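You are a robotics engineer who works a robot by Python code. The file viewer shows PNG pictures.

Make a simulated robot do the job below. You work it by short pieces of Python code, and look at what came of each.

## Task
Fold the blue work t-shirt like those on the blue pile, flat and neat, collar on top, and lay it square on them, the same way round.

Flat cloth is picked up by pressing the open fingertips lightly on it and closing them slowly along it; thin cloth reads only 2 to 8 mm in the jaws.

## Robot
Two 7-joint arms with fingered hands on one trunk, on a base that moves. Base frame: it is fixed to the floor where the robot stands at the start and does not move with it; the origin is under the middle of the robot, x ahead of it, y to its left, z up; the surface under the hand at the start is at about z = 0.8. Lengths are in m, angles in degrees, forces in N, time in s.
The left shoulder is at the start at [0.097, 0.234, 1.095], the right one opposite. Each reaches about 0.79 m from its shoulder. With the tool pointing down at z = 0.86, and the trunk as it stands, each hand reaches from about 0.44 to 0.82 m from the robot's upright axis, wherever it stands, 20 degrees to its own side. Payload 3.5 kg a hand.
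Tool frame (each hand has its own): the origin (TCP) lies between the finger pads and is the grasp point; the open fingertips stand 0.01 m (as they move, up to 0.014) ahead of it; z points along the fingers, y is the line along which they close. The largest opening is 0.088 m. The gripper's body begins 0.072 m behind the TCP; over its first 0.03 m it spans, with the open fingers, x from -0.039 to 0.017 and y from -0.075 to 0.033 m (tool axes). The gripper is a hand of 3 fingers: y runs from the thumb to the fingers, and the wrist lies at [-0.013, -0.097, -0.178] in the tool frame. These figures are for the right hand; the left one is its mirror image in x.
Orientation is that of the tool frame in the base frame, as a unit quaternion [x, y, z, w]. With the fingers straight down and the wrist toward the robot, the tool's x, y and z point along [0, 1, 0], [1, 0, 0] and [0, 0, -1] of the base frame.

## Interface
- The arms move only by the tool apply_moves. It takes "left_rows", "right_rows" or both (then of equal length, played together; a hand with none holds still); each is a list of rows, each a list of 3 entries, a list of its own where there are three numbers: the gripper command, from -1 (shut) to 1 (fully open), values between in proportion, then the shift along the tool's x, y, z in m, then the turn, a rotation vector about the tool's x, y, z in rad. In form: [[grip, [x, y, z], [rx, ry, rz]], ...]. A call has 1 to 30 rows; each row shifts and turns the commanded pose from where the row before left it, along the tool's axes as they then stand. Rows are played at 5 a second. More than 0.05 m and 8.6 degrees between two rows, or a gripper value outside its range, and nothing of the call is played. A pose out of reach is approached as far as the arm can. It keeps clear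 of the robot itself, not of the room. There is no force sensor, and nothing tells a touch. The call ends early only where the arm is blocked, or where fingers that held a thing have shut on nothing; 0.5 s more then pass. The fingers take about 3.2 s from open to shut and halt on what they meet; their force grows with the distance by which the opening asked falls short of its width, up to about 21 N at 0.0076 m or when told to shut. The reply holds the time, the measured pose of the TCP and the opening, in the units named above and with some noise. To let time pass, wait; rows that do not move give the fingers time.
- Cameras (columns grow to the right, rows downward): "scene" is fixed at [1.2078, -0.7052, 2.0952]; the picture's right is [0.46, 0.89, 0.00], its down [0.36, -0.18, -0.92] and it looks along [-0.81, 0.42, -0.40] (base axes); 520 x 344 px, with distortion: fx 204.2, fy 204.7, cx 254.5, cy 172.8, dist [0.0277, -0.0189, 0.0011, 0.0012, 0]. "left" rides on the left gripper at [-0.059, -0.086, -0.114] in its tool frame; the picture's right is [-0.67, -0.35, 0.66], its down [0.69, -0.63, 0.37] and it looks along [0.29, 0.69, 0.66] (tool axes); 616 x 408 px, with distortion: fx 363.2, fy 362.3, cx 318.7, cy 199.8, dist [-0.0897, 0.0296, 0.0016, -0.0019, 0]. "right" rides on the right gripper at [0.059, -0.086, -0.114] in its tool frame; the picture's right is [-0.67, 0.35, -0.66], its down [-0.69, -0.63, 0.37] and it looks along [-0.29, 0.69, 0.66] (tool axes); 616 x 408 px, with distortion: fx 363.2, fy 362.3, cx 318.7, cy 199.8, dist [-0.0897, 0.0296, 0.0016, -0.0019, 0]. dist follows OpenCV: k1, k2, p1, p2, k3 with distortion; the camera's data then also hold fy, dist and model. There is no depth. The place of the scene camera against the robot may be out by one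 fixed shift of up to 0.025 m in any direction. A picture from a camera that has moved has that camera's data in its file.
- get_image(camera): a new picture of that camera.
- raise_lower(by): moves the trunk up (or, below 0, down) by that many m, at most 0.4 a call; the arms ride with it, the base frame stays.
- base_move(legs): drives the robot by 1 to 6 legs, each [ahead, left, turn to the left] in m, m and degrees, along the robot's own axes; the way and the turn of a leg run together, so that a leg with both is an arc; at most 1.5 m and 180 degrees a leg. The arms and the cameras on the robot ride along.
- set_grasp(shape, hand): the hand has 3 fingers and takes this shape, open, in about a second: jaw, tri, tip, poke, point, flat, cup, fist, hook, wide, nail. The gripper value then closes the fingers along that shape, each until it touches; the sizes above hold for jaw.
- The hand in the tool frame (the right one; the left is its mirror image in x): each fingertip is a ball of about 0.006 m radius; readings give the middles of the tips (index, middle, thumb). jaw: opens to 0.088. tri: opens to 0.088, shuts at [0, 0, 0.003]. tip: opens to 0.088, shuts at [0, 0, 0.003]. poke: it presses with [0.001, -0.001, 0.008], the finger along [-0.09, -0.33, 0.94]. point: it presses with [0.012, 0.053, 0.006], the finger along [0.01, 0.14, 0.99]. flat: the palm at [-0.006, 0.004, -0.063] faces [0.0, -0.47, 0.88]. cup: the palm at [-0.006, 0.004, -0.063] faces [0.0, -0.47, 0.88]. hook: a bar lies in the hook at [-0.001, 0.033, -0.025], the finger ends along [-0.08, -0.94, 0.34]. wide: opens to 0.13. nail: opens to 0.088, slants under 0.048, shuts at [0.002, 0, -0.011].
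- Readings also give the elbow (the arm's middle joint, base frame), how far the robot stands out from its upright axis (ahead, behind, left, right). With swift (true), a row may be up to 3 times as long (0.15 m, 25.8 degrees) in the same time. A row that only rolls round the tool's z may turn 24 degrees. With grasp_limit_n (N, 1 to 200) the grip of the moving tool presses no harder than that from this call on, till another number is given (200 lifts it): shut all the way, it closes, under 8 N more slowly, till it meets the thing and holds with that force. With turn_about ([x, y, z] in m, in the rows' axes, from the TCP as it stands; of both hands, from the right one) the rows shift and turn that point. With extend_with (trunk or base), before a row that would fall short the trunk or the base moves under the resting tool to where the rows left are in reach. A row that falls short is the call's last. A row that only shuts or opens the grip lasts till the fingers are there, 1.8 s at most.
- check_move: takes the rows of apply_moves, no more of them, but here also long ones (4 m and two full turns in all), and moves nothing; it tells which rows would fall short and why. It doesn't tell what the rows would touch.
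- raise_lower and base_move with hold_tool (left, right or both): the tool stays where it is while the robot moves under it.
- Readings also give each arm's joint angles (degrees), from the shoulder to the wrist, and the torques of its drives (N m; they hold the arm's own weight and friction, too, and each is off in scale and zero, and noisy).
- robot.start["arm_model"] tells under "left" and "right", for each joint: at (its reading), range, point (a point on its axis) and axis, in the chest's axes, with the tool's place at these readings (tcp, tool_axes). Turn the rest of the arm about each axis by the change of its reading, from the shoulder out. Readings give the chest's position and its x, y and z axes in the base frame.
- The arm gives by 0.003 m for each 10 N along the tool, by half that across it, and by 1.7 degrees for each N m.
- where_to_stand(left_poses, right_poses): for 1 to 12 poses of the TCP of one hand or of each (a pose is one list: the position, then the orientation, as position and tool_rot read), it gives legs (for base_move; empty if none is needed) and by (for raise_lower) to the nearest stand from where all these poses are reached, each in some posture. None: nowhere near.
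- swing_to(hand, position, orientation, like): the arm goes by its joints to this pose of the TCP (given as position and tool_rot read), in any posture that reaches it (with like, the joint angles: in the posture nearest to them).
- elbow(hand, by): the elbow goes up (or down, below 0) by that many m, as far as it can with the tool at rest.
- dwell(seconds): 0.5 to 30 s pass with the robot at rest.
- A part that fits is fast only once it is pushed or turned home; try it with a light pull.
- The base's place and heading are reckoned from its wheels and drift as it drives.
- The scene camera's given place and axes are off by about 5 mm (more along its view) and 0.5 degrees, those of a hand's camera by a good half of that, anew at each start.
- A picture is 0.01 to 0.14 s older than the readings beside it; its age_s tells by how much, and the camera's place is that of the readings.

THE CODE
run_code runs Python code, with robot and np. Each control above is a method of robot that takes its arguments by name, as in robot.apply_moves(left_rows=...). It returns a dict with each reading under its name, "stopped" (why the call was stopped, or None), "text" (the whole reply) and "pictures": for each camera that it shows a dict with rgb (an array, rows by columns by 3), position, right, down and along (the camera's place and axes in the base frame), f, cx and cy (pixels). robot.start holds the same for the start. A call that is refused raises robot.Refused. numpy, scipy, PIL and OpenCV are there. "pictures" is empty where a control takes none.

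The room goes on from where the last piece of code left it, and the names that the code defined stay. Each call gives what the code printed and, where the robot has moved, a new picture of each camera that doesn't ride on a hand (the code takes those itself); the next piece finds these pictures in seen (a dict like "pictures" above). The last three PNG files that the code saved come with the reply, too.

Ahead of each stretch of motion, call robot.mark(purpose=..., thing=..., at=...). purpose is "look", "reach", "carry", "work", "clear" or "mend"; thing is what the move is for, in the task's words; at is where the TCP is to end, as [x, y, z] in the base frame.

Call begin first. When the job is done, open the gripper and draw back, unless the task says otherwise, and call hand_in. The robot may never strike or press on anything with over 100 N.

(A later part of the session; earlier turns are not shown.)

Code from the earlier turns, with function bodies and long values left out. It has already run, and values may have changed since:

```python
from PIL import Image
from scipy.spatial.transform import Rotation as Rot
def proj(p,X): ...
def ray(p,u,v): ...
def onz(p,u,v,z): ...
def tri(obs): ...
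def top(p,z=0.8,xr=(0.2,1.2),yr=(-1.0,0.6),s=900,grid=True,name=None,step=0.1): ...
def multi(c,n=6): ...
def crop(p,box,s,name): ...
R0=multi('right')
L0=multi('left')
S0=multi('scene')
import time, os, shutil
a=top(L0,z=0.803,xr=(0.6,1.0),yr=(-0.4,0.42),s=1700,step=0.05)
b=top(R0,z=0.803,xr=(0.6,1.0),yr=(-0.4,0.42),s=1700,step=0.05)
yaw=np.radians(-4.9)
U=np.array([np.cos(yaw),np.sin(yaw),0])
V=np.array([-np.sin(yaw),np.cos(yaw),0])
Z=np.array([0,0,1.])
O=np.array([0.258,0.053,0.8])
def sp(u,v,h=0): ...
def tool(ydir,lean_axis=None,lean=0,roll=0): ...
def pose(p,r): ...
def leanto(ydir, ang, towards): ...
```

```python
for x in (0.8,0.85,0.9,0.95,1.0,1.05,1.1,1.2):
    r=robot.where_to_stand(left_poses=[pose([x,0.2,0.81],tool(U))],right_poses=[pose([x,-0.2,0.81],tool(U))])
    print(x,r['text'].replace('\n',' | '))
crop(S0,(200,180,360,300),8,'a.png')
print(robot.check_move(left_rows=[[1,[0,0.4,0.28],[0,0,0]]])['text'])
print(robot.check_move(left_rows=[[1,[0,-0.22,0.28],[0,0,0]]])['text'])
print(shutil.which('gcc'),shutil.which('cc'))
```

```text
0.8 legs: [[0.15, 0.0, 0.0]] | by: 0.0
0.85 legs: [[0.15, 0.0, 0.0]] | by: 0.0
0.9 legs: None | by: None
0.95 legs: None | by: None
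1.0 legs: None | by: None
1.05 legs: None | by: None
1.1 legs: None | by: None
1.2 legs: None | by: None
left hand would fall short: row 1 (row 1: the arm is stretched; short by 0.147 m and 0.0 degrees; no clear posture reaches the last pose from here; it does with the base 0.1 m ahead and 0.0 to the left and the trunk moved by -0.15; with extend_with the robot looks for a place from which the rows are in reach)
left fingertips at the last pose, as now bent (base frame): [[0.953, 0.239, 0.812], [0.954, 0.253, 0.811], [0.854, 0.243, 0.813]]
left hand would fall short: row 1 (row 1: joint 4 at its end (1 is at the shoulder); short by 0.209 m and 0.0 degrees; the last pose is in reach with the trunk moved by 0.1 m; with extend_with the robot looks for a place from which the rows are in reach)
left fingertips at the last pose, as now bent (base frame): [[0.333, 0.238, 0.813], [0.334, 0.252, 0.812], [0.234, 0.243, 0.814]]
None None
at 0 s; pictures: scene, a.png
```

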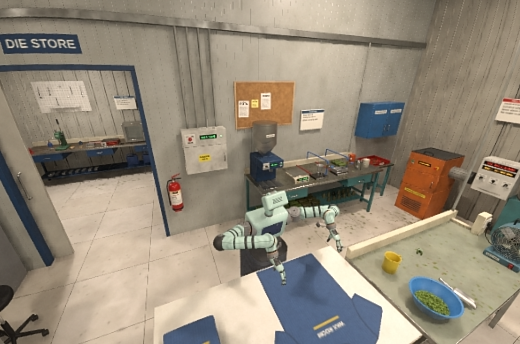

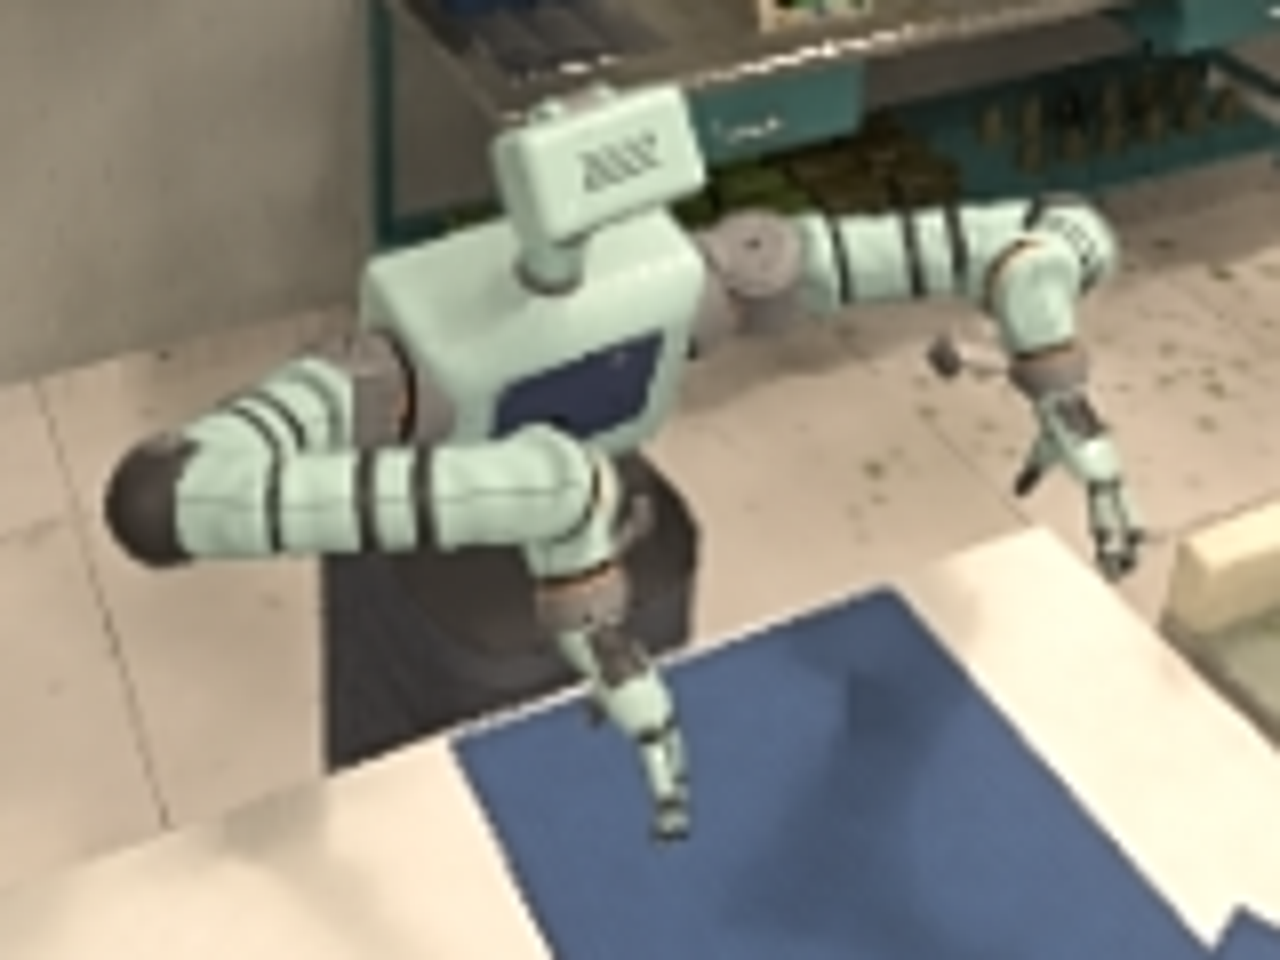

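```python
from scipy.optimize import least_squares
AM=robot.start['arm_model']
def rod(a,t):
    K=np.array([[0,-a[2],a[1]],[a[2],0,-a[0]],[-a[1],a[0],0]]); return np.eye(3)+np.sin(t)*K+(1-np.cos(t))*K@K
ARM={h:dict(at=np.array(m['at']),rng=np.array(m['range']),pt=np.array(m['point']),ax=np.array([np.array(a)/np.linalg.norm(a) for a in m['axis']]),tcp=np.array(m['tcp']),R=Rot.from_matrix(np.array(m['tool_axes']).T).as_matrix()) for h,m in AM.items()}
def fk(h,q):
    m=ARM[h]; R=np.eye(3); t=np.zeros(3); pts=[];axs=[]
    for i in range(7):
        pts.append(R@m['pt'][i]+t); axs.append(R@m['ax'][i])
        Ri=rod(m['ax'][i],np.radians(q[i]-m['at'][i])); t=t+R@(m['pt'][i]-Ri@m['pt'][i]); R=R@Ri
    return R@m['tcp']+t,R@m['R'],np.array(pts),np.array(axs)
st=robot.start
print(np.array(st['chest axes']))
for A in (np.array(st['chest axes']),np.array(st['chest axes']).T):
    print(A@fk('left',st['left_joint angles'])[0]+st['chest position'])
```

```text
[[ 9.761e-01  0.000e+00 -2.174e-01]
 [ 0.000e+00  1.000e+00 -2.000e-04]
 [ 2.174e-01  2.000e-04  9.761e-01]]
[0.45387    0.24332902 1.29156557]
[0.50102204 0.2433724  1.09594149]
at 0 s; pictures: none, as the robot has not moved
```

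```python
CH0=(np.array(st['chest position']),np.array(st['chest axes']).T)
def Rz(d): return Rot.from_euler('z',d,degrees=True).as_matrix()
def chest(stand,ch=CH0):
    R=Rz(stand[2]); return np.array([stand[0],stand[1],0])+R@ch[0],R@ch[1]
def ik(h,p,Rm,C,q0,iters=60,center=0.02):
    cp,cR=C; pt=cR.T@(p-cp); Rt=cR.T@Rm; q=np.array(q0,float); rng=ARM[h]['rng']; mid=rng.mean(1); half=(rng[:,1]-rng[:,0])/2
    for it in range(iters):
        P_,R,pts,axs=fk(h,q)
        E=Rt@R.T; w=np.array([E[2,1]-E[1,2],E[0,2]-E[2,0],E[1,0]-E[0,1]])/2; s=np.linalg.norm(w); ang=np.arctan2(s,(np.trace(E)-1)/2)
        w=w/s*ang if s>1e-9 else w
        e=np.r_[pt-P_,0.25*w]
        if np.linalg.norm(e)<3e-4 and it>3: break
        J=np.vstack([np.cross(axs,P_-pts).T,0.25*axs.T])
        Ji=J.T@np.linalg.inv(J@J.T+1e-4*np.eye(6))
        dq=Ji@e+(np.eye(7)-Ji@J)@(-center*10*((q-mid)/half)**5)
        m=np.abs(dq).max(); dq*=min(1,0.35/m) if m>0 else 1
        q=np.clip(q+np.degrees(dq),rng[:,0],rng[:,1])
    P_,R,pts,axs=fk(h,q)
    return q,np.linalg.norm(e),pts@cR.T+cp
def margin(h,q): r=ARM[h]['rng']; return np.minimum(q-r[:,0],r[:,1]-q)
Q0={h:np.array(st[h+'_joint angles']) for h in('left','right')}
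def follow(h,poses,C,q0):
    out=[];q=q0
    for p,r in poses:
        q,e,pts=ik(h,p,r.as_matrix(),C,q); out.append((q,e,pts))
    return out
t=time.time()
vc=0.137
def path(u,side): return [sp(u,side*vc,0.01),sp(u,0,0.145),sp(u,-side*(vc-0.0),0.28),sp(u,0,0.145),sp(u,side*(vc+0.02),0.01)]
for stand in [(0.1,0.1,-30),(0.1,0.2,-45),(0.1,0.3,-45),(0.1,0.2,-60),(0.1,0.3,-60),(0.12,0.4,-60),(0.12,0.3,-75)]:
    C=chest(stand)
    print(stand)
    for h,u,opts in (('left',0.625,[(1,30),(1,45),(-1,30),(-1,45)]),('right',0.05,[(1,0),(1,-25),(1,25),(-1,0),(-1,-25)])):
        for s,l in opts:
            r=leanto(s*V,abs(l),U*np.sign(l) if l else U)
            o=follow(h,[(p,r) for p in path(u,1)],C,Q0[h])
            print('  ',h,s,l,'err',[round(a[1],3) for a in o],'marg',[int(margin(h,a[0]).min()) for a in o],'j4',[int(a[0][3]) for a in o],'elb',o[0][2][3].round(2))
print(time.time()-t)
```

```text
[0, 0, 0, 0, 0] j4 [24, 24, 24, 24, 35] elb [0.56 0.23 0.99]
   left 1 45 err [np.float64(0.0), np.float64(0.051), np.float64(0.138), np.float64(0.05), np.float64(0.91)] marg [0, 0, 0, 0, 0] j4 [43, 6, 6, 6, 2] elb [0.53 0.23 0.93]
   left -1 30 err [np.float64(0.0), np.float64(0.0), np.float64(0.064), np.float64(0.714), np.float64(0.0)] marg [61, 45, 5, 0, 2] j4 [63, 47, 7, 32, 65] elb [0.62 0.44 0.99]
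   left -1 45 err [np.float64(0.0), np.float64(0.0), np.float64(0.03), np.float64(0.0), np.float64(0.0)] marg [68, 62, 23, 62, 66] j4 [75, 64, 25, 64, 77] elb [0.62 0.47 1.  ]
   right 1 0 err [np.float64(0.182), np.float64(0.338), np.float64(0.501), np.float64(0.338), np.float64(0.154)] marg [0, 0, 0, 0, 0] j4 [120, 117, 87, 117, 119] elb [ 0.22 -0.14  1.12]
   right 1 -25 err [np.float64(0.288), np.float64(0.362), np.float64(0.555), np.float64(0.362), np.float64(0.276)] marg [0, 0, 0, 0, 0] j4 [96, 98, 70, 98, 96] elb [ 0.22 -0.12  1.  ]
   right 1 25 err [np.float64(0.0), np.float64(0.0), np.float64(0.0), np.float64(0.0), np.float64(0.011)] marg [2, 5, 0, 3, 0] j4 [135, 138, 114, 138, 134] elb [ 0.21 -0.16  1.11]
   right -1 0 err [np.float64(0.0), np.float64(0.0), np.float64(0.0), np.float64(0.0), np.float64(0.0)] marg [14, 15, 20, 15, 10] j4 [107, 128, 123, 128, 103] elb [0.3  0.02 1.11]
   right -1 -25 err [np.float64(0.0), np.float64(0.0), np.float64(0.0), np.float64(0.0), np.float64(0.0)] marg [12, 33, 18, 33, 8] j4 [89, 110, 107, 110, 86] elb [0.3  0.03 1.1 ]
(0.1, 0.2, -60)
   left 1 30 err [np.float64(0.149), np.float64(0.104), np.float64(0.072), np.float64(0.104), np.float64(0.141)] marg [0, 0, 0, 0, 0] j4 [80, 63, 21, 63, 82] elb [0.65 0.27 1.09]
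   left 1 45 err [np.float64(0.0), np.float64(0.0), np.float64(0.006), np.float64(0.845), np.float64(0.861)] marg [18, 20, 0, 0, 0] j4 [85, 73, 7, 2, 2] elb [0.51 0.18 0.83]
   left -1 30 err [np.float64(0.0), np.float64(0.0), np.float64(0.0), np.float64(0.0), np.float64(0.0)] marg [41, 44, 53, 45, 40] j4 [80, 82, 58, 82, 79] elb [0.62 0.36 1.14]
   left -1 45 err [np.float64(0.0), np.float64(0.0), np.float64(0.0), np.float64(0.0), np.float64(0.0)] marg [15, 20, 41, 20, 18] j4 [89, 94, 74, 94, 89] elb [0.62 0.35 1.16]
   right 1 0 err [np.float64(0.193), np.float64(0.302), np.float64(0.442), np.float64(0.302), np.float64(0.18)] marg [0, 0, 0, 0, 0] j4 [103, 108, 86, 108, 102] elb [ 0.21 -0.15  1.09]
   right 1 -25 err [np.float64(0.305), np.float64(0.345), np.float64(0.496), np.float64(0.345), np.float64(0.298)] marg [0, 0, 0, 0, 0] j4 [75, 86, 65, 86, 74] elb [ 0.21 -0.11  1.  ]
   right 1 25 err [np.float64(0.0), np.float64(0.0), np.float64(0.0), np.float64(0.0), np.float64(0.0)] marg [7, 12, 5, 12, 4] j4 [121, 131, 115, 131, 119] elb [ 0.21 -0.15  1.12]
   right -1 0 err [np.float64(0.088), np.float64(0.0), np.float64(0.0), np.float64(0.0), np.float64(0.111)] marg [0, 20, 16, 22, 0] j4 [85, 110, 112, 110, 82] elb [0.24 0.03 1.2 ]
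   right -1 -25 err [np.float64(0.132), np.float64(0.0), np.float64(0.0), np.float64(0.0), np.float64(0.156)] marg [0, 17, 12, 17, 0] j4 [66, 91, 94, 91, 63] elb [0.24 0.02 1.19]
(0.1, 0.3, -60)
   left 1 30 err [np.float64(0.14), np.float64(0.058), np.float64(0.168), np.float64(0.043), np.float64(1.457)] marg [0, 0, 1, 0, 0] j4 [62, 3, 3, 5, 2] elb [0.65 0.26 1.1 ]
   left 1 45 err [np.float64(0.0), np.float64(0.0), np.float64(0.088), np.float64(0.795), np.float64(0.673)] marg [10, 3, 0, 0, 0] j4 [68, 40, 2, 2, 2] elb [0.52 0.21 0.87]
   left -1 30 err [np.float64(0.0), np.float64(0.0), np.float64(0.007), np.float64(0.821), np.float64(0.755)] marg [46, 62, 5, 0, 0] j4 [75, 69, 7, 2, 2] elb [0.64 0.44 1.07]
   left -1 45 err [np.float64(0.0), np.float64(0.0), np.float64(0.0), np.float64(0.0), np.float64(0.0)] marg [52, 57, 46, 57, 50] j4 [86, 82, 48, 82, 86] elb [0.64 0.44 1.09]
   right 1 0 err [np.float64(0.288), np.float64(0.401), np.float64(0.598), np.float64(0.401), np.float64(0.27)] marg [0, 0, 0, 0, 0] j4 [103, 97, 57, 97, 103] elb [ 0.16 -0.12  1.06]
   right 1 -25 err [np.float64(0.367), np.float64(0.446), np.float64(0.768), np.float64(0.446), np.float64(0.354)] marg [0, 0, 0, 0, 0] j4 [74, 73, 32, 73, 75] elb [ 0.18 -0.06  1.  ]
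   right 1 25 err [np.float64(0.0), np.float64(0.0), np.float64(0.0), np.float64(0.0), np.float64(0.0)] marg [6, 18, 11, 14, 6] j4 [124, 124, 100, 124, 123] elb [ 0.15 -0.12  1.15]
   right -1 0 err [np.float64(0.0), np.float64(0.0), np.float64(0.0), np.float64(0.0), np.float64(0.0)] marg [4, 27, 25, 27, 1] j4 [98, 116, 109, 116, 95] elb [0.24 0.04 1.12]
   right -1 -25 err [np.float64(0.016), np.float64(0.0), np.float64(0.0), np.float64(0.0), np.float64(0.041)] marg [0, 25, 16, 26, 0] j4 [77, 96, 90, 96, 74] elb [0.25 0.08 1.15]
(0.12, 0.4, -60)
   left 1 30 err [np.float64(0.022), np.float64(0.088), np.float64(0.252), np.float64(0.111), np.float64(0.0)] marg [0, 0, 0, 0, 1] j4 [30, 22, 22, 22, 41] elb [0.58 0.25 0.97]
   left 1 45 err [np.float64(0.0), np.float64(0.065), np.float64(0.159), np.float64(0.066), np.float64(0.849)] marg [0, 0, 0, 0, 0] j4 [45, 6, 6, 6, 2] elb [0.53 0.24 0.92]
   left -1 30 err [np.float64(0.0), np.float64(0.0), np.float64(0.061), np.float64(0.0), np.float64(0.0)] marg [70, 50, 20, 50, 70] j4 [72, 52, 22, 52, 73] elb [0.67 0.47 1.02]
   left -1 45 err [np.float64(0.0), np.float64(0.0), np.float64(0.03), np.float64(0.0), np.float64(0.0)] marg [61, 65, 27, 66, 59] j4 [82, 67, 29, 68, 84] elb [0.66 0.49 1.03]
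   right 1 0 err [np.float64(0.378), np.float64(0.508), np.float64(0.0), np.float64(0.0), np.float64(0.0)] marg [0, 0, 33, 45, 34] j4 [100, 82, 62, 98, 109] elb [ 0.11 -0.06  1.04]
   right 1 -25 err [np.float64(0.434), np.float64(0.577), np.float64(0.689), np.float64(0.679), np.float64(0.751)] marg [0, 0, 0, 0, 0] j4 [72, 54, 9, 19, 13] elb [ 0.17 -0.01  1.01]
   right 1 25 err [np.float64(0.0), np.float64(0.0), np.float64(0.0), np.float64(0.0), np.float64(0.0)] marg [3, 7, 12, 6, 5] j4 [124, 114, 81, 114, 125] elb [ 0.12 -0.05  1.19]
   right -1 0 err [np.float64(0.0), np.float64(0.0), np.float64(0.0), np.float64(0.0), np.float64(0.0)] marg [22, 23, 28, 23, 17] j4 [112, 120, 104, 120, 110] elb [0.23 0.05 1.13]
   right -1 -25 err [np.float64(0.0), np.float64(0.0), np.float64(0.0), np.float64(0.0), np.float64(0.0)] marg [16, 35, 23, 33, 11] j4 [92, 101, 86, 101, 90] elb [0.24 0.07 1.12]
(0.12, 0.3, -75)
   left 1 30 err [np.float64(0.168), np.float64(0.122), np.float64(0.095), np.float64(0.122), np.float64(0.162)] marg [0, 0, 0, 0, 0] j4 [81, 60, 21, 60, 84] elb [0.67 0.26 1.13]
   left 1 45 err [np.float64(0.258), np.float64(0.213), np.float64(0.115), np.float64(0.492), np.float64(0.585)] marg [0, 0, 0, 0, 0] j4 [90, 74, 2, 3, 6] elb [0.68 0.29 1.1 ]
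   left -1 30 err [np.float64(0.0), np.float64(0.0), np.float64(0.0), np.float64(0.0), np.float64(0.0)] marg [32, 18, 0, 23, 27] j4 [87, 81, 41, 82, 86] elb [0.65 0.34 1.18]
   left -1 45 err [np.float64(0.0), np.float64(0.0), np.float64(0.0), np.float64(0.0), np.float64(0.0)] marg [14, 21, 0, 15, 26] j4 [95, 94, 63, 93, 96] elb [0.65 0.36 1.17]
   right 1 0 err [np.float64(0.358), np.float64(0.471), np.float64(0.784), np.float64(0.471), np.float64(0.341)] marg [0, 0, 0, 0, 0] j4 [92, 80, 17, 80, 93] elb [ 0.12 -0.07  1.04]
   right 1 -25 err [np.float64(0.44), np.float64(0.558), np.float64(0.623), np.float64(0.679), np.float64(0.793)] marg [0, 0, 0, 0, 0] j4 [57, 46, 11, 12, 25] elb [ 0.17 -0.    1.01]
   right 1 25 err [np.float64(0.0), np.float64(0.0), np.float64(0.0), np.float64(0.0), np.float64(0.0)] marg [5, 20, 19, 19, 13] j4 [117, 113, 86, 113, 117] elb [ 0.12 -0.07  1.18]
   right -1 0 err [np.float64(0.023), np.float64(0.0), np.float64(0.0), np.float64(0.0), np.float64(0.045)] marg [0, 23, 19, 24, 0] j4 [97, 110, 99, 110, 95] elb [0.21 0.08 1.18]
   right -1 -25 err [np.float64(0.083), np.float64(0.0), np.float64(0.0), np.float64(0.0), np.float64(0.103)] marg [0, 19, 15, 19, 0] j4 [76, 89, 79, 89, 74] elb [0.21 0.08 1.18]
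1.9332280158996582
at 0 s; pictures: none, as the robot has not moved
```

```python
from scipy.spatial.transform import Slerp
from scipy.interpolate import PchipInterpolator
STATE=dict(robot.start)
def upd(r):
    global STATE
    STATE=dict(r); return r
def cur(h): return np.array(STATE[h+'_position']),Rot.from_quat(STATE[h+'_tool_rot'])
def rows(start,poses,grips):
    p0,r0=start; out=[]
    if np.isscalar(grips): grips=[grips]*len(poses)
    for (p,r),g in zip(poses,grips):
        out.append([float(g),[float(a) for a in r0.inv().apply(p-p0)],[float(a) for a in (r0.inv()*r).as_rotvec()]]); p0,r0=p,r
    return out
def ease(n,a=0.25):
    t=(np.arange(n)+.5)/n; v=np.minimum(1,np.minimum(t,1-t)/a+0.15) if a>0 else np.ones(n); s=np.cumsum(v); return s/s[-1]
def spline(way,n,knots=None,a=0.25):
    Pp=np.array([w[0] for w in way]); Rr=Rot.concatenate([w[1] for w in way])
    if knots is None:
        d=np.linalg.norm(np.diff(Pp,axis=0),axis=1); d=np.maximum(d,[(Rr[i].inv()*Rr[i+1]).magnitude()/3 for i in range(len(way)-1)])+1e-6
        knots=np.r_[0,np.cumsum(d)]
    k=np.array(knots,float)/knots[-1]; s=np.clip(ease(n,a),0,1)
    f=PchipInterpolator(k,Pp); g=Slerp(k,Rr)
    return [(f(t),g(t)) for t in s]
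def mx(rw): return round(max(np.linalg.norm(r[1]) for r in rw),4),round(np.degrees(max(np.linalg.norm(r[2]) for r in rw)),1)
def show(r):
    print('stopped',r['stopped'],'t',r['time_s'],'base',r['robot x, y, heading'],'chest',r['chest position'])
    for h in('left','right'): print(h,r[h+'_position'],r[h+'_tool_rot'],'w',r[h+'_gripper_width'],'q',r[h+'_joint angles'],'tq',r[h+'_joint torques'],'elb',r[h+'_elbow'])
    ex=[l for l in r['text'].split('\n') if not any(l.startswith(k) for k in('left_','right_','time_s','trunk travel','robot x','stands out','chest '))]
    if ex: print(ex)
def as_if(stand,poses):
    b=STATE['robot x, y, heading']; Rr=Rot.from_euler('z',b[2]-stand[2],degrees=True)
    return [(Rr.apply(p-np.array([stand[0],stand[1],0]))+np.array([b[0],b[1],0]),Rr*r) for p,r in poses]
def hand(side,lean=0,yaw_=0,roll=0):
    # closing axis across the crease, thumb outside; lean>0: fingers point to the collar; roll>0: fingers point inward
    r=tool(-side*V)
    r=Rot.from_rotvec(-np.radians(lean)*V)*r
    r=Rot.from_rotvec(-side*np.radians(roll)*U)*r
    return Rot.from_euler('z',side*yaw_,degrees=True)*r
print(hand(1,30,0,20).apply([0,0,1]),hand(1,0,15).apply([0,1,0]))
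def fold_path(u,side,lean,yw,rolls):
    pts=[(0.137,0.008),(0.05,0.13),(-0.04,0.245),(0.09,0.125),(0.22,0.018)]
    return [(sp(u,side*v,h),hand(side,lean,yw,ro)) for (v,h),ro in zip(pts,rolls)]
for stand in [(0.075,0.3,-50),(0.075,0.3,-60),(0.075,0.375,-60),(0.1,0.3,-50),(0.1,0.35,-60),(0.1,0.35,-50),(0.12,0.35,-55)]:
    C=chest(stand); print(stand)
    for h,u,opts in (('left',0.625,[(30,0,(0,15,30,15,0)),(30,15,(0,15,30,15,0))]),('right',0.05,[(0,0,(0,0,0,0,0)),(-15,0,(0,0,0,0,0)),(-10,-15,(0,0,0,0,0))])):
        for l,yw,ro in opts:
            o=follow(h,fold_path(u,1,l,yw,ro),C,Q0[h])
            print('  ',h,l,yw,'err',[round(float(a[1]),3) for a in o],'marg',[int(margin(h,a[0]).min()) for a in o],[int(margin(h,a[0]).argmin()+1) for a in o],'j4',[int(a[0][3]) for a in o],'elb',o[0][2][3].round(2))
```

```text
[ 0.47287231 -0.33782408 -0.81379768] [ 0.17536673 -0.98450318  0.        ]
(0.075, 0.3, -50)
   left 30 0 err [0.0, 0.0, 0.0, 0.0, 0.0] marg [56, 57, 47, 58, 56] [4, 4, 4, 5, 5] j4 [58, 59, 49, 63, 62] elb [0.6  0.42 0.99]
   left 30 15 err [0.0, 0.0, 0.0, 0.0, 0.0] marg [63, 67, 60, 70, 68] [4, 4, 4, 4, 2] j4 [65, 69, 62, 73, 71] elb [0.6  0.43 1.01]
   right 0 0 err [0.0, 0.0, 0.0, 0.0, 0.027] marg [10, 29, 25, 28, 0] [2, 4, 1, 2, 2] j4 [98, 114, 116, 109, 83] elb [0.26 0.03 1.11]
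   right -15 0 err [0.0, 0.0, 0.0, 0.0, 0.049] marg [8, 31, 23, 25, 0] [2, 2, 1, 2, 2] j4 [87, 103, 105, 98, 72] elb [0.26 0.04 1.11]
   right -10 -15 err [0.0, 0.0, 0.0, 0.0, 0.041] marg [9, 32, 24, 26, 0] [2, 2, 1, 2, 2] j4 [86, 101, 102, 97, 71] elb [0.26 0.03 1.1 ]
(0.075, 0.3, -60)
   left 30 0 err [0.0, 0.0, 0.0, 0.0, 0.0] marg [44, 44, 50, 41, 40] [5, 5, 5, 5, 5] j4 [66, 68, 62, 70, 67] elb [0.62 0.42 1.05]
   left 30 15 err [0.0, 0.0, 0.0, 0.0, 0.0] marg [58, 56, 65, 50, 46] [2, 2, 2, 2, 5] j4 [74, 78, 73, 81, 76] elb [0.62 0.42 1.07]
   right 0 0 err [0.0, 0.0, 0.0, 0.0, 0.078] marg [3, 27, 24, 21, 0] [2, 2, 1, 2, 2] j4 [92, 106, 107, 103, 80] elb [0.22 0.04 1.12]
   right -15 0 err [0.0, 0.0, 0.0, 0.0, 0.107] marg [0, 23, 21, 17, 0] [2, 2, 1, 2, 2] j4 [79, 94, 95, 90, 68] elb [0.22 0.06 1.11]
   right -10 -15 err [0.0, 0.0, 0.0, 0.0, 0.102] marg [0, 23, 22, 17, 0] [2, 2, 1, 2, 2] j4 [78, 92, 92, 89, 66] elb [0.22 0.05 1.1 ]
(0.075, 0.375, -60)
   left 30 0 err [0.0, 0.0, 0.0, 0.0, 0.0] marg [56, 55, 43, 57, 54] [4, 4, 4, 5, 5] j4 [58, 57, 45, 62, 64] elb [0.62 0.44 1.01]
   left 30 15 err [0.0, 0.0, 0.0, 0.0, 0.0] marg [63, 65, 56, 67, 60] [4, 4, 4, 2, 2] j4 [65, 67, 58, 72, 72] elb [0.62 0.44 1.02]
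   right 0 0 err [0.0, 0.0, 0.0, 0.0, 0.0] marg [15, 34, 27, 31, 2] [2, 4, 1, 2, 2] j4 [99, 109, 105, 107, 90] elb [0.2  0.06 1.12]
   right -15 0 err [0.0, 0.0, 0.0, 0.0, 0.016] marg [11, 32, 24, 26, 0] [2, 2, 1, 2, 2] j4 [86, 97, 93, 95, 76] elb [0.21 0.08 1.12]
   right -10 -15 err [0.0, 0.0, 0.0, 0.0, 0.01] marg [12, 32, 25, 26, 0] [2, 2, 1, 2, 2] j4 [84, 94, 90, 93, 75] elb [0.21 0.07 1.11]
(0.1, 0.3, -50)
   left 30 0 err [0.0, 0.0, 0.0, 0.0, 0.0] marg [65, 63, 58, 60, 56] [5, 5, 4, 5, 5] j4 [68, 69, 60, 72, 72] elb [0.63 0.45 1.  ]
   left 30 15 err [0.0, 0.0, 0.0, 0.0, 0.0] marg [69, 66, 69, 62, 64] [4, 4, 4, 4, 4] j4 [74, 77, 71, 81, 79] elb [0.63 0.44 1.01]
   right 0 0 err [0.0, 0.0, 0.0, 0.0, 0.018] marg [11, 24, 22, 28, 0] [2, 4, 4, 4, 2] j4 [104, 119, 121, 115, 89] elb [0.28 0.03 1.12]
   right -15 0 err [0.0, 0.0, 0.0, 0.0, 0.033] marg [10, 34, 23, 27, 0] [2, 2, 1, 2, 2] j4 [93, 109, 111, 105, 79] elb [0.28 0.03 1.1 ]
   right -10 -15 err [0.0, 0.0, 0.0, 0.0, 0.023] marg [11, 34, 24, 28, 0] [2, 6, 1, 2, 2] j4 [92, 107, 109, 103, 78] elb [0.28 0.02 1.09]
(0.1, 0.35, -60)
   left 30 0 err [0.0, 0.0, 0.0, 0.0, 0.0] marg [60, 59, 60, 54, 48] [5, 5, 4, 5, 5] j4 [71, 71, 62, 75, 75] elb [0.64 0.45 1.04]
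   left 30 15 err [0.0, 0.0, 0.0, 0.0, 0.0] marg [64, 64, 70, 59, 52] [2, 4, 4, 2, 2] j4 [77, 79, 72, 83, 82] elb [0.65 0.45 1.04]
   right 0 0 err [0.0, 0.0, 0.0, 0.0, 0.002] marg [12, 28, 26, 30, 0] [2, 4, 1, 2, 2] j4 [103, 115, 112, 112, 93] elb [0.23 0.04 1.12]
   right -15 0 err [0.0, 0.0, 0.0, 0.0, 0.026] marg [10, 32, 23, 26, 0] [2, 2, 1, 2, 2] j4 [91, 103, 101, 101, 81] elb [0.24 0.06 1.12]
   right -10 -15 err [0.0, 0.0, 0.0, 0.0, 0.019] marg [11, 32, 24, 26, 0] [2, 2, 1, 2, 2] j4 [90, 101, 98, 99, 80] elb [0.23 0.05 1.1 ]
(0.1, 0.35, -50)
   left 30 0 err [0.0, 0.0, 0.0, 0.0, 0.0] marg [60, 59, 46, 64, 63] [4, 4, 4, 4, 5] j4 [62, 61, 48, 66, 69] elb [0.63 0.45 0.99]
   left 30 15 err [0.0, 0.0, 0.0, 0.0, 0.0] marg [65, 67, 57, 68, 67] [4, 4, 4, 4, 4] j4 [67, 69, 59, 75, 76] elb [0.63 0.45 1.  ]
   right 0 0 err [0.0, 0.0, 0.0, 0.0, 0.0] marg [20, 20, 22, 24, 5] [2, 4, 4, 4, 2] j4 [110, 123, 121, 119, 98] elb [0.27 0.03 1.12]
   right -15 0 err [0.0, 0.0, 0.0, 0.0, 0.0] marg [18, 31, 24, 34, 4] [2, 4, 1, 2, 2] j4 [99, 112, 111, 109, 87] elb [0.27 0.04 1.11]
   right -10 -15 err [0.0, 0.0, 0.0, 0.0, 0.0] marg [19, 33, 25, 35, 5] [2, 4, 1, 2, 2] j4 [98, 110, 108, 107, 87] elb [0.27 0.03 1.1 ]
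(0.12, 0.35, -55)
   left 30 0 err [0.0, 0.0, 0.0, 0.0, 0.0] marg [69, 69, 62, 65, 60] [4, 5, 4, 5, 5] j4 [74, 73, 64, 78, 79] elb [0.66 0.47 1.02]
   left 30 15 err [0.0, 0.0, 0.0, 0.0, 0.0] marg [64, 62, 70, 58, 57] [4, 4, 4, 4, 4] j4 [79, 81, 73, 85, 86] elb [0.66 0.46 1.02]
   right 0 0 err [0.0, 0.0, 0.0, 0.0, 0.0] marg [17, 20, 22, 22, 3] [2, 4, 4, 4, 2] j4 [111, 123, 121, 121, 100] elb [0.27 0.03 1.12]
   right -15 0 err [0.0, 0.0, 0.0, 0.0, 0.0] marg [15, 30, 24, 32, 1] [2, 4, 1, 2, 2] j4 [100, 113, 111, 110, 89] elb [0.27 0.04 1.11]
   right -10 -15 err [0.0, 0.0, 0.0, 0.0, 0.0] marg [16, 32, 24, 33, 3] [2, 4, 1, 2, 2] j4 [99, 111, 108, 108, 88] elb [0.27 0.03 1.1 ]
at 0 s; pictures: none, as the robot has not moved
```

```python
def fold_path(u,side,lean,yw,rolls,pts=[(0.137,0.008),(0.04,0.13),(-0.055,0.245),(0.08,0.125),(0.205,0.018)]):
    return [(sp(u,side*v,h),hand(side,lean,yw,ro)) for (v,h),ro in zip(pts,rolls)]
for stand in [(0.075,0.375,-60),(0.075,0.375,-52),(0.075,0.375,-45),(0.1,0.375,-50)]:
    fl=fold_path(0.63,1,28,5,(0,12,25,12,0)); fr=fold_path(0.045,1,0,0,(0,0,0,0,0))
    fl=[(fl[0][0]+0.08*Z,fl[0][1])]+fl; fr=[(fr[0][0]+0.08*Z,fr[0][1])]+fr
    r=robot.check_move(left_rows=rows(cur('left'),as_if(stand,fl),0.5),right_rows=rows(cur('right'),as_if(stand,fr),0.5))
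    print(stand,r['text'])
    print(robot.where_to_stand(left_poses=[pose(*a) for a in fl],right_poses=[pose(*a) for a in fr])['text'] if stand[2]==-60 else '')
print(as_if(stand,fl)[-1][0],as_if(stand,fr)[-1][0])
```

```text
(0.075, 0.375, -60) right hand would fall short: row 1, 2, 6 (row 1: the arm would meet the robot's body; short by 0.025 m and 2.0 degrees; no clear posture reaches the last pose from here; it does with the base -0.071 m ahead and 0.071 to the left; it does with the tool turned by [9.0, 12.0, 0.0] degrees about the base axes; with extend_with the robot looks for a place from which the rows are in reach)
left fingertips at the last pose, as now bent (base frame): [[0.607, 0.6, 0.816], [0.614, 0.611, 0.821], [0.523, 0.653, 0.819]]
right fingertips at the last pose, as now bent (base frame): [[0.271, 0.125, 0.817], [0.264, 0.113, 0.816], [0.187, 0.178, 0.818]]
legs: None
by: None
(0.075, 0.375, -52) left hand would fall short: row 4 (row 4: the arm is stretched; short by 0.035 m and 3.0 degrees; another posture of the arm reaches the last pose; with extend_with the robot looks for a place from which the rows are in reach)
right hand would fall short: row 6 (row 6: the arm would meet the robot's body; short by 0.072 m and 0.0 degrees; the last pose is in reach with the trunk moved by 0.05 m; with extend_with the robot looks for a place from which the rows are in reach)
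left fingertips at the last pose, as now bent (base frame): [[0.684, 0.51, 0.816], [0.693, 0.519, 0.821], [0.609, 0.574, 0.819]]
right fingertips at the last pose, as now bent (base frame): [[0.286, 0.086, 0.817], [0.277, 0.075, 0.816], [0.211, 0.15, 0.818]]

(0.075, 0.375, -45) left hand would fall short: row 3, 4, 5 (row 3: the arm is stretched; short by 0.011 m and 1.0 degrees; another posture of the arm reaches the last pose; with extend_with the robot looks for a place from which the rows are in reach)
right hand would fall short: row 6 (row 6: the arm would meet the robot's body; short by 0.021 m and 0.0 degrees; another posture of the arm reaches the last pose; with extend_with the robot looks for a place from which the rows are in reach)
left fingertips at the last pose, as now bent (base frame): [[0.742, 0.423, 0.816], [0.751, 0.431, 0.822], [0.675, 0.496, 0.819]]
right fingertips at the last pose, as now bent (base frame): [[0.295, 0.051, 0.817], [0.285, 0.041, 0.816], [0.227, 0.123, 0.818]]

(0.1, 0.375, -50) right hand would fall short: row 6 (row 6: the arm would meet the robot's body; short by 0.03 m and 0.0 degrees; the last pose is in reach with the trunk moved by 0.05 m; with extend_with the robot looks for a place from which the rows are in reach)
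left fingertips at the last pose, as now bent (base frame): [[0.686, 0.467, 0.816], [0.695, 0.476, 0.821], [0.613, 0.534, 0.819]]
right fingertips at the last pose, as now bent (base frame): [[0.273, 0.057, 0.817], [0.264, 0.046, 0.816], [0.2, 0.124, 0.818]]

[0.65125154 0.50101684 0.818     ] [0.23615266 0.08880583 0.818     ]
at 0 s; pictures: scene
```

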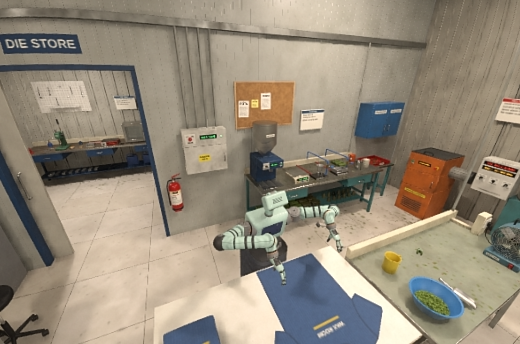

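```python
def probe(stand):
    R=Rot.from_euler('z',stand[2],degrees=True); o=np.array([stand[0],stand[1],0])
    def f(s): return [pose(o+R.apply([x,s*y,0.86]),R*tool([np.cos(a),s*np.sin(a),0])) for x,y,a in[(0.75,0.2,0),(0.62,0.55,0.6),(0.2,0.8,1.3),(0.62,-0.1,-0.3)]]
    return robot.where_to_stand(left_poses=f(1),right_poses=f(-1))['text'].replace('\n',' | ')
for s in [(0,0,0),(0.15,0.375,-60),(0.15,0.45,-60),(0.15,0.375,-30),(0.225,0.375,-60),(0.15,-0.225,60),(0.075,-0.225,60),(0.15,-0.675,0),(0.075,-0.675,0)]:
    print(s,probe(s))
```

```text
(0, 0, 0) legs: [[0.075, 0.0, 0.0]] | by: -0.1
(0.15, 0.375, -60) legs: None | by: None
(0.15, 0.45, -60) legs: None | by: None
(0.15, 0.375, -30) legs: None | by: None
(0.225, 0.375, -60) legs: None | by: None
(0.15, -0.225, 60) legs: None | by: None
(0.075, -0.225, 60) legs: [[0.075, -0.15, 0.0], [0.0, 0.0, 60.0]] | by: 0.0
(0.15, -0.675, 0) legs: None | by: None
(0.075, -0.675, 0) legs: None | by: None
at 0 s; pictures: scene
```

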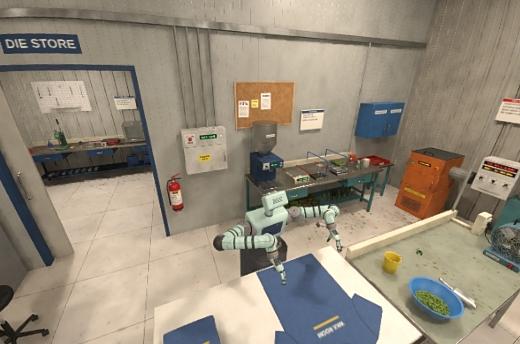

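```python
def probe(stand):
    R=Rot.from_euler('z',stand[2],degrees=True); o=np.array([stand[0],stand[1],0])
    def f(s): return [pose(o+R.apply([x-0.075,s*y,0.86]),R*tool([np.cos(a),s*np.sin(a),0])) for x,y,a in[(0.75,0.2,0),(0.62,0.55,0.6),(0.2,0.8,1.3),(0.62,-0.1,-0.3)]]
    return robot.where_to_stand(left_poses=f(1),right_poses=f(-1))['text'].replace('\n',' | ')
for s in [(0,0,0),(0.15,0,0),(0.075,0.375,-60),(0.15,0.3,-60),(0.15,0.375,-60),(0.15,0.45,-60),(0.15,0.375,-30),(0.225,0.375,-60),(0.15,-0.225,60),(0.075,-0.225,60),(0.075,-0.3,60),(0.15,-0.675,0),(0.075,-0.675,0),(0,-0.675,0),(0.075,-0.45,0)]:
    print(s,probe(s))
```

```text
(0, 0, 0) legs: [] | by: -0.1
(0.15, 0, 0) legs: [[0.15, 0.0, 0.0]] | by: 0.0
(0.075, 0.375, -60) legs: [[0.075, 0.3, 0.0], [0.0, 0.0, -60.0]] | by: 0.0
(0.15, 0.3, -60) legs: [[0.075, 0.3, 0.0], [0.0, 0.0, -60.0]] | by: 0.0
(0.15, 0.375, -60) legs: [[0.075, 0.375, 0.0], [0.0, 0.0, -60.0]] | by: 0.0
(0.15, 0.45, -60) legs: None | by: None
(0.15, 0.375, -30) legs: None | by: None
(0.225, 0.375, -60) legs: None | by: None
(0.15, -0.225, 60) legs: None | by: None
(0.075, -0.225, 60) legs: [[0.075, -0.15, 0.0], [0.0, 0.0, 60.0]] | by: 0.0
(0.075, -0.3, 60) legs: [[0.075, -0.15, 0.0], [0.0, 0.0, 30.0]] | by: 0.0
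(0.15, -0.675, 0) legs: None | by: None
(0.075, -0.675, 0) legs: [[0.075, -0.6, 0.0]] | by: 0.0
(0, -0.675, 0) legs: [[-0.075, -0.675, 0.0]] | by: -0.1
(0.075, -0.45, 0) legs: [[0.075, -0.45, 0.0]] | by: 0.0
at 0 s; pictures: scene
```

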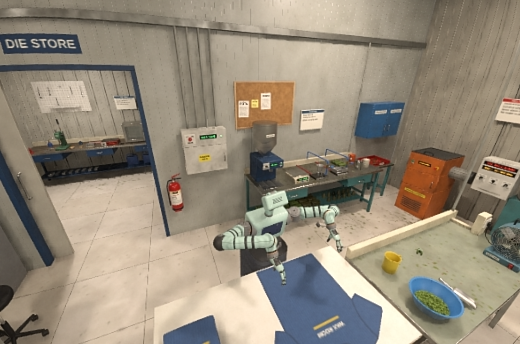

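```python
p=dict(S0); p['rgb']=(255*(S0['rgb']/255.)**0.5).astype(np.uint8)
crop(p,(230,225,300,290),16,'a.png')
for uv in [(240.6,251),(240.6,265),(240.6,277),(287.5,246),(286.5,260),(282,238)]:
    print(uv,[onz(S0,*uv,z)[:2].round(2).tolist() for z in (0.0,0.1,0.2,0.3,0.4,0.5)])
```

```text
(240.6, 251) [[-0.77, 0.1], [-0.68, 0.07], [-0.59, 0.03], [-0.49, -0.01], [-0.4, -0.05], [-0.3, -0.09]]
(240.6, 265) [[-0.56, 0.01], [-0.48, -0.02], [-0.39, -0.06], [-0.31, -0.09], [-0.22, -0.13], [-0.14, -0.16]]
(240.6, 277) [[-0.4, -0.06], [-0.33, -0.09], [-0.25, -0.12], [-0.17, -0.15], [-0.1, -0.18], [-0.02, -0.21]]
(287.5, 246) [[-0.56, 0.73], [-0.48, 0.66], [-0.39, 0.59], [-0.31, 0.52], [-0.22, 0.45], [-0.14, 0.39]]
(286.5, 260) [[-0.36, 0.57], [-0.29, 0.51], [-0.21, 0.45], [-0.14, 0.39], [-0.06, 0.33], [0.01, 0.27]]
(282, 238) [[-0.73, 0.75], [-0.64, 0.68], [-0.54, 0.61], [-0.45, 0.54], [-0.36, 0.47], [-0.27, 0.4]]
at 0 s; pictures: a.png
```

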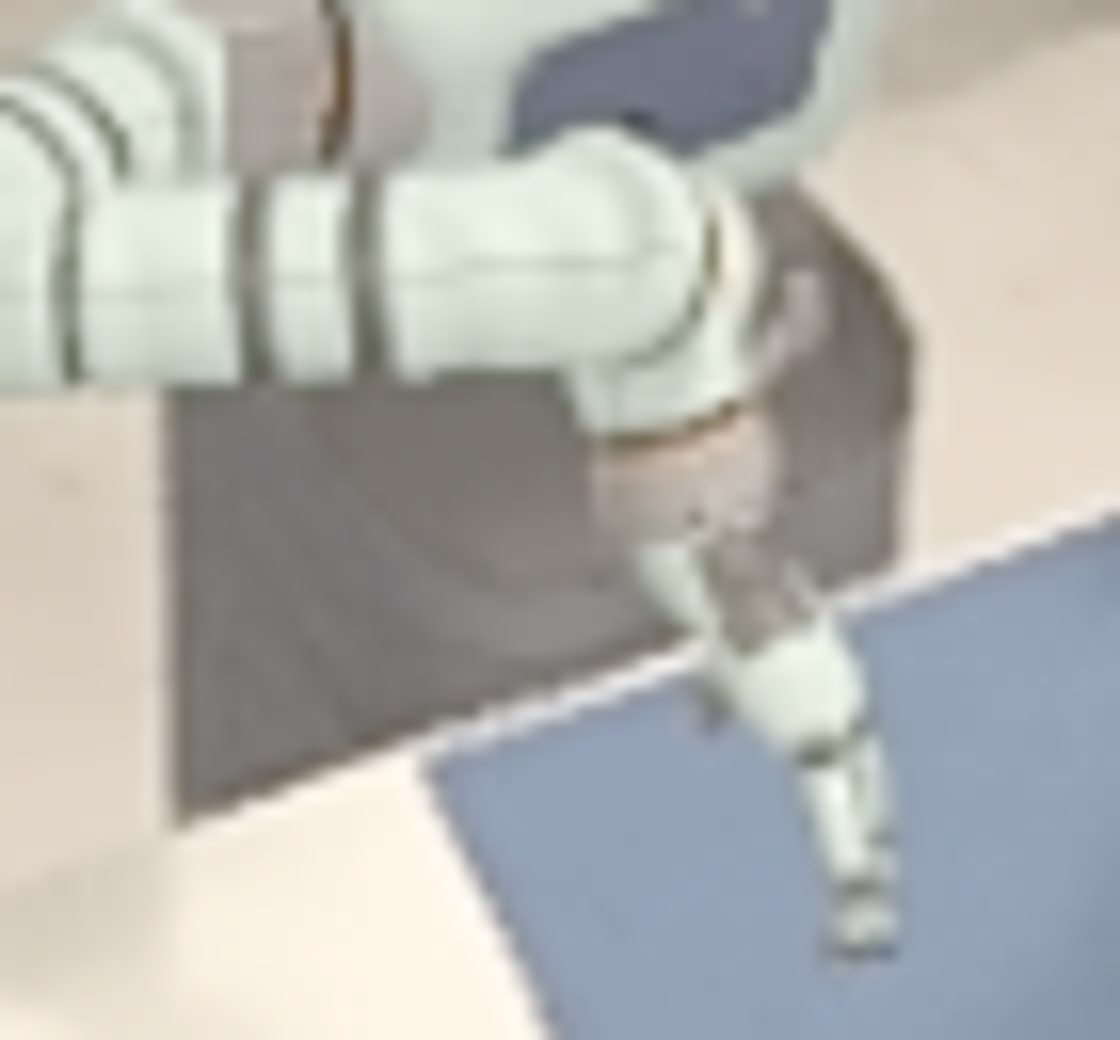

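```python
import re
def chk(stand,h,poses,g=0.5):
    t=robot.check_move(**{h+'_rows':rows(cur(h),as_if(stand,poses),g)})['text'].split('\n')[0]
    m=re.search(r'row ([\d, ]+) \(row \d+: (.*?); short by ([\d.]+)',t)
    return (m.group(1),m.group(2)[:32],m.group(3)) if m else t[:25]
for stand in [(0.075,0.35,-55),(0.075,0.35,-50),(0.09,0.33,-50),(0.09,0.33,-45),(0.1,0.3,-45)]:
    print(stand)
    for la,ra in ((28,25),(45,40)):
        fl=[(sp(0.63,0.137,0.08),hand(1,28,5)),(sp(0.63,0.137,0.008),hand(1,28,5)),(sp(0.63,0.03,0.13),hand(1,(28+la)/2,5,ra/2)),(sp(0.63,-0.075,0.24),hand(1,la,5,ra)),(sp(0.63,0.05,0.12),hand(1,(28+la)/2,5,ra/2)),(sp(0.63,0.18,0.018),hand(1,28,5))]
        print('  far',la,ra,chk(stand,'left',fl))
    for l,yw in ((0,0),(-15,0),(15,0),(0,15),(0,-15)):
        fr=[(sp(0.045,v,hh),hand(1,l,yw)) for v,hh in((0.137,0.08),(0.137,0.008),(0.03,0.13),(-0.075,0.24),(0.05,0.12),(0.18,0.018),(0.18,0.08))]
        print('  near',l,yw,chk(stand,'right',fr))
```

```text
(0.075, 0.35, -55)
  far 28 25 every row is in reach
  far 45 40 every row is in reach
  near 0 0 ('1, 2, 6, 7', "the arm would meet the robot's b", '0.032')
  near -15 0 ('1, 2, 6, 7', "the arm would meet the robot's b", '0.045')
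  near 15 0 ('1, 2, 6, 7', "the arm would meet the robot's b", '0.035')
  near 0 15 ('1, 6, 7', "the arm would meet the robot's b", '0.021')
  near 0 -15 ('1, 2, 6, 7', "the arm would meet the robot's b", '0.034')
(0.075, 0.35, -50)
  far 28 25 ('4', 'the arm is stretched', '0.039')
  far 45 40 every row is in reach
  near 0 0 ('6, 7', "the arm would meet the robot's b", '0.041')
  near -15 0 ('1, 6, 7', "the arm would meet the robot's b", '0.021')
  near 15 0 ('1, 6, 7', "the arm would meet the robot's b", '0.019')
  near 0 15 ('6, 7', "the arm would meet the robot's b", '0.031')
  near 0 -15 ('6, 7', "the arm would meet the robot's b", '0.052')
(0.09, 0.33, -50)
  far 28 25 every row is in reach
  far 45 40 every row is in reach
  near 0 0 ('1, 6, 7', "the arm would meet the robot's b", '0.023')
  near -15 0 ('1, 2, 6, 7', "the arm would meet the robot's b", '0.034')
  near 15 0 ('1, 2, 3, 6, 7', "the arm would meet the robot's b", '0.064')
  near 0 15 ('1, 2, 6, 7', "the arm would meet the robot's b", '0.034')
  near 0 -15 ('1, 6, 7', "the arm would meet the robot's b", '0.023')
(0.09, 0.33, -45)
  far 28 25 ('4', 'the arm is stretched', '0.018')
  far 45 40 every row is in reach
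  near 0 0 ('6, 7', "the arm would meet the robot's b", '0.03')
  near -15 0 ('6, 7', "the arm would meet the robot's b", '0.052')
  near 15 0 ('1, 2, 6, 7', "the arm would meet the robot's b", '0.049')
  near 0 15 ('1, 6, 7', "the arm would meet the robot's b", '0.016')
  near 0 -15 ('6, 7', "the arm would meet the robot's b", '0.021')
(0.1, 0.3, -45)
  far 28 25 every row is in reach
  far 45 40 every row is in reach
  near 0 0 ('1, 2, 6, 7', "the arm would meet the robot's b", '0.051')
  near -15 0 ('1, 2, 6, 7', "the arm would meet the robot's b", '0.033')
  near 15 0 ('1, 2, 3, 5, 6, 7', "the arm would meet the robot's b", '0.098')
  near 0 15 ('1, 2, 3, 6, 7', "the arm would meet the robot's b", '0.071')
  near 0 -15 ('1, 6, 7', "the arm would meet the robot's b", '0.021')
at 0 s; pictures: scene
```

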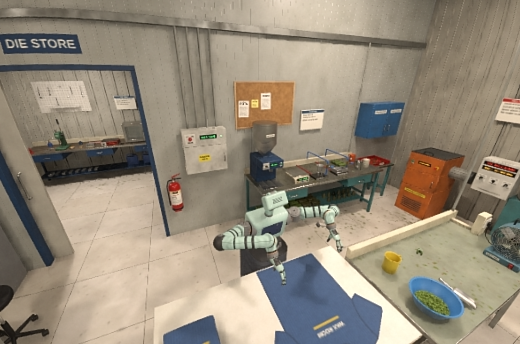

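```python
for stand in [(0.075,-0.1,55),(0.075,-0.15,55),(0.075,-0.2,55),(0.075,-0.15,45),(0.075,-0.2,45),(0.1,-0.2,50),(0.075,-0.2,62),(0.075,-0.25,55)]:
    print(stand)
    for l,yw in ((20,0),(30,5)):
        fl=[(sp(0.63,v,hh),hand(-1,l,yw)) for v,hh in((0.137,0.08),(0.137,0.008),(0.03,0.13),(-0.075,0.24),(0.05,0.12),(0.18,0.018),(0.18,0.08))]
        print('  far',l,yw,chk(stand,'right',fl))
    for va,ha in ((0.02,0.15),(-0.075,0.24)):
        fr=[(sp(0.045,v,hh),hand(-1,0,0)) for v,hh in((0.137,0.08),(0.137,0.008),(va,ha),(0.18,0.018),(0.18,0.08))]
        print('  near',va,chk(stand,'left',fr))
```

```text
(0.075, -0.1, 55)
  far 20 0 ('1, 2, 3, 4, 5, 6, 7', 'joint 7 at its end (1 is at the ', '0.203')
  far 30 5 ('1, 2, 3, 4, 5, 6, 7', 'joint 3, 7 at its end (1 is at t', '0.113')
  near 0.02 ('1, 2, 3, 4, 5', "the arm would meet the robot's b", '0.012')
  near -0.075 ('1, 2, 3, 4, 5', "the arm would meet the robot's b", '0.012')
(0.075, -0.15, 55)
  far 20 0 ('1, 2, 3, 4, 5, 6, 7', 'joint 7 at its end (1 is at the ', '0.199')
  far 30 5 ('1, 2, 3, 4, 5, 6, 7', 'joint 3, 7 at its end (1 is at t', '0.115')
  near 0.02 ('2, 3, 4', "the arm would meet the robot's b", '0.047')
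  near -0.075 ('2, 3, 4', "the arm would meet the robot's b", '0.047')
(0.075, -0.2, 55)
  far 20 0 ('1, 2, 3, 4, 5, 6, 7', 'joint 7 at its end (1 is at the ', '0.2')
  far 30 5 ('1, 2, 3, 4, 5, 6, 7', 'joint 7 at its end (1 is at the ', '0.132')
  near 0.02 every row is in reach
  near -0.075 ('3', "the arm would meet the robot's b", '0.077')
(0.075, -0.15, 45)
  far 20 0 ('1, 2, 3, 4, 5, 6, 7', 'joint 7 at its end (1 is at the ', '0.186')
  far 30 5 ('1, 2, 3, 4, 5, 6, 7', 'joint 7 at its end (1 is at the ', '0.128')
  near 0.02 ('2, 3, 4', "the arm would meet the robot's b", '0.06')
  near -0.075 ('2, 3, 4', "the arm would meet the robot's b", '0.06')
(0.075, -0.2, 45)
  far 20 0 ('1, 2, 3, 4, 5, 6, 7', 'joint 7 at its end (1 is at the ', '0.195')
  far 30 5 ('1, 2, 3, 4, 5, 6, 7', 'joint 7 at its end (1 is at the ', '0.133')
  near 0.02 ('2, 3', "the arm would meet the robot's b", '0.038')
  near -0.075 ('2, 3, 4', "the arm would meet the robot's b", '0.038')
(0.1, -0.2, 50)
  far 20 0 ('1, 2, 3, 4, 5, 6, 7', 'joint 7 at its end (1 is at the ', '0.169')
  far 30 5 ('1, 2, 3, 4, 5, 6, 7', 'joint 7 at its end (1 is at the ', '0.103')
  near 0.02 ('2, 3, 4', "the arm would meet the robot's b", '0.042')
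  near -0.075 ('2, 3, 4', "the arm would meet the robot's b", '0.042')
(0.075, -0.2, 62)
  far 20 0 ('1, 2, 3, 4, 5, 6, 7', 'joint 7 at its end (1 is at the ', '0.217')
  far 30 5 ('1, 2, 3, 4, 5, 6, 7', 'joint 3, 7 at its end (1 is at t', '0.128')
  near 0.02 every row is in reach
  near -0.075 ('3', "the arm would meet the robot's b", '0.052')
(0.075, -0.25, 55)
  far 20 0 ('1, 2, 3, 4, 5, 6, 7', 'joint 7 at its end (1 is at the ', '0.207')
  far 30 5 ('1, 2, 3, 4, 5, 6, 7', 'joint 7 at its end (1 is at the ', '0.15')
  near 0.02 every row is in reach
  near -0.075 every row is in reach
at 0 s; pictures: scene
```

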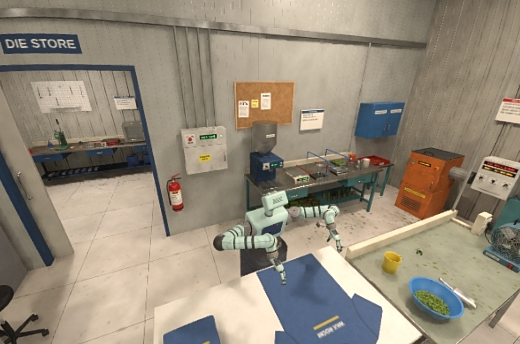

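```python
for stand in [(0.07,0.375,-55),(0.06,0.375,-52),(0.07,0.375,-50),(0.05,0.375,-56),(0.07,0.36,-48)]:
    print(stand)
    for va,la,ra in ((-0.06,45,45),(-0.08,50,50)):
        fl=[(sp(0.63,0.137,0.08),hand(1,28,5)),(sp(0.63,0.137,0.008),hand(1,28,5)),(sp(0.63,0.03,0.13),hand(1,(28+la)/2,5,ra/2)),(sp(0.63,va,0.23),hand(1,la,5,ra)),(sp(0.63,0.05,0.12),hand(1,(28+la)/2,5,ra/2)),(sp(0.63,0.16,0.018),hand(1,28,5))]
        print('  far',va,chk(stand,'left',fl))
    for ve in (0.14,0.16):
        fr=[(sp(0.05,v,hh),hand(1,0,0)) for v,hh in((0.09,0.1),(0.137,0.03),(0.137,0.008),(0.03,0.13),(-0.06,0.22),(0.04,0.12),(ve,0.018),(ve-0.02,0.06))]
        print('  near',ve,chk(stand,'right',fr))
```

```text
(0.07, 0.375, -55)
  far -0.06 every row is in reach
  far -0.08 every row is in reach
  near 0.14 every row is in reach
  near 0.16 ('7', "the arm would meet the robot's b", '0.02')
(0.06, 0.375, -52)
  far -0.06 every row is in reach
  far -0.08 every row is in reach
  near 0.14 every row is in reach
  near 0.16 every row is in reach
(0.07, 0.375, -50)
  far -0.06 every row is in reach
  far -0.08 every row is in reach
  near 0.14 every row is in reach
  near 0.16 every row is in reach
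(0.05, 0.375, -56)
  far -0.06 every row is in reach
  far -0.08 every row is in reach
  near 0.14 ('2', "the arm would meet the robot's b", '0.008')
  near 0.16 ('2, 7, 8', "the arm would meet the robot's b", '0.008')
(0.07, 0.36, -48)
  far -0.06 every row is in reach
  far -0.08 every row is in reach
  near 0.14 every row is in reach
  near 0.16 every row is in reach
at 0 s; pictures: scene
```

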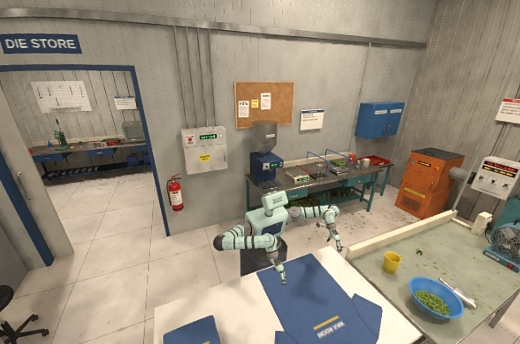

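```python
def arc_leg(target):
    b=STATE['robot x, y, heading']; dth=target[2]-b[2]; D=np.array([target[0]-b[0],target[1]-b[1],0])
    a=np.radians(dth)/2; k=np.sin(a)/a if abs(a)>1e-6 else 1
    d=Rz(-b[2]-dth/2)@D/k
    return [float(d[0]),float(d[1]),float(dth)]
leg=arc_leg((0.06,0.37,-51)); print(leg)
robot.mark(purpose='reach',thing='blue work t-shirt',at=[float(a) for a in sp(0.63,0.137,0.01)])
r=upd(robot.base_move(legs=[leg])); show(r)
R1=multi('right'); L1=multi('left')
crop(R1,(0,0,616,408),2,'a.png'); crop(L1,(0,0,616,408),2,'b.png')
top(R1,z=0.838,xr=(0.25,0.95),yr=(-1.0,-0.3),s=1500,step=0.05,name='c.png');
```

```text
[-0.11072382698456287, 0.37166988030898046, -50.7]
stopped None t 3.2 base [0.0603, 0.3645, -52.3] chest [0.0834, 0.3363, 1.088]
left [0.5608, 0.1152, 1.093] [0.947, 0.322, 0.0, -0.001] w 0.0878 q [90.7, 81.7, -42.2, 117.2, 117.7, -111.9, 93.2] tq [8.75, 2.64, 5.68, -2.84, -0.2, 0.17, -0.09] elb [0.599, 0.451, 1.162]
right [0.2212, -0.1806, 1.0894] [0.947, 0.321, -0.001, 0.0] w 0.0878 q [118.5, 79.9, -78.6, 112.8, -123.1, 93.0, -146.0] tq [10.16, 0.01, 4.63, -2.41, -0.17, -0.35, 0.04] elb [-0.134, -0.12, 1.225]
at 3 s; pictures: scene, a.png, b.png, c.png
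```

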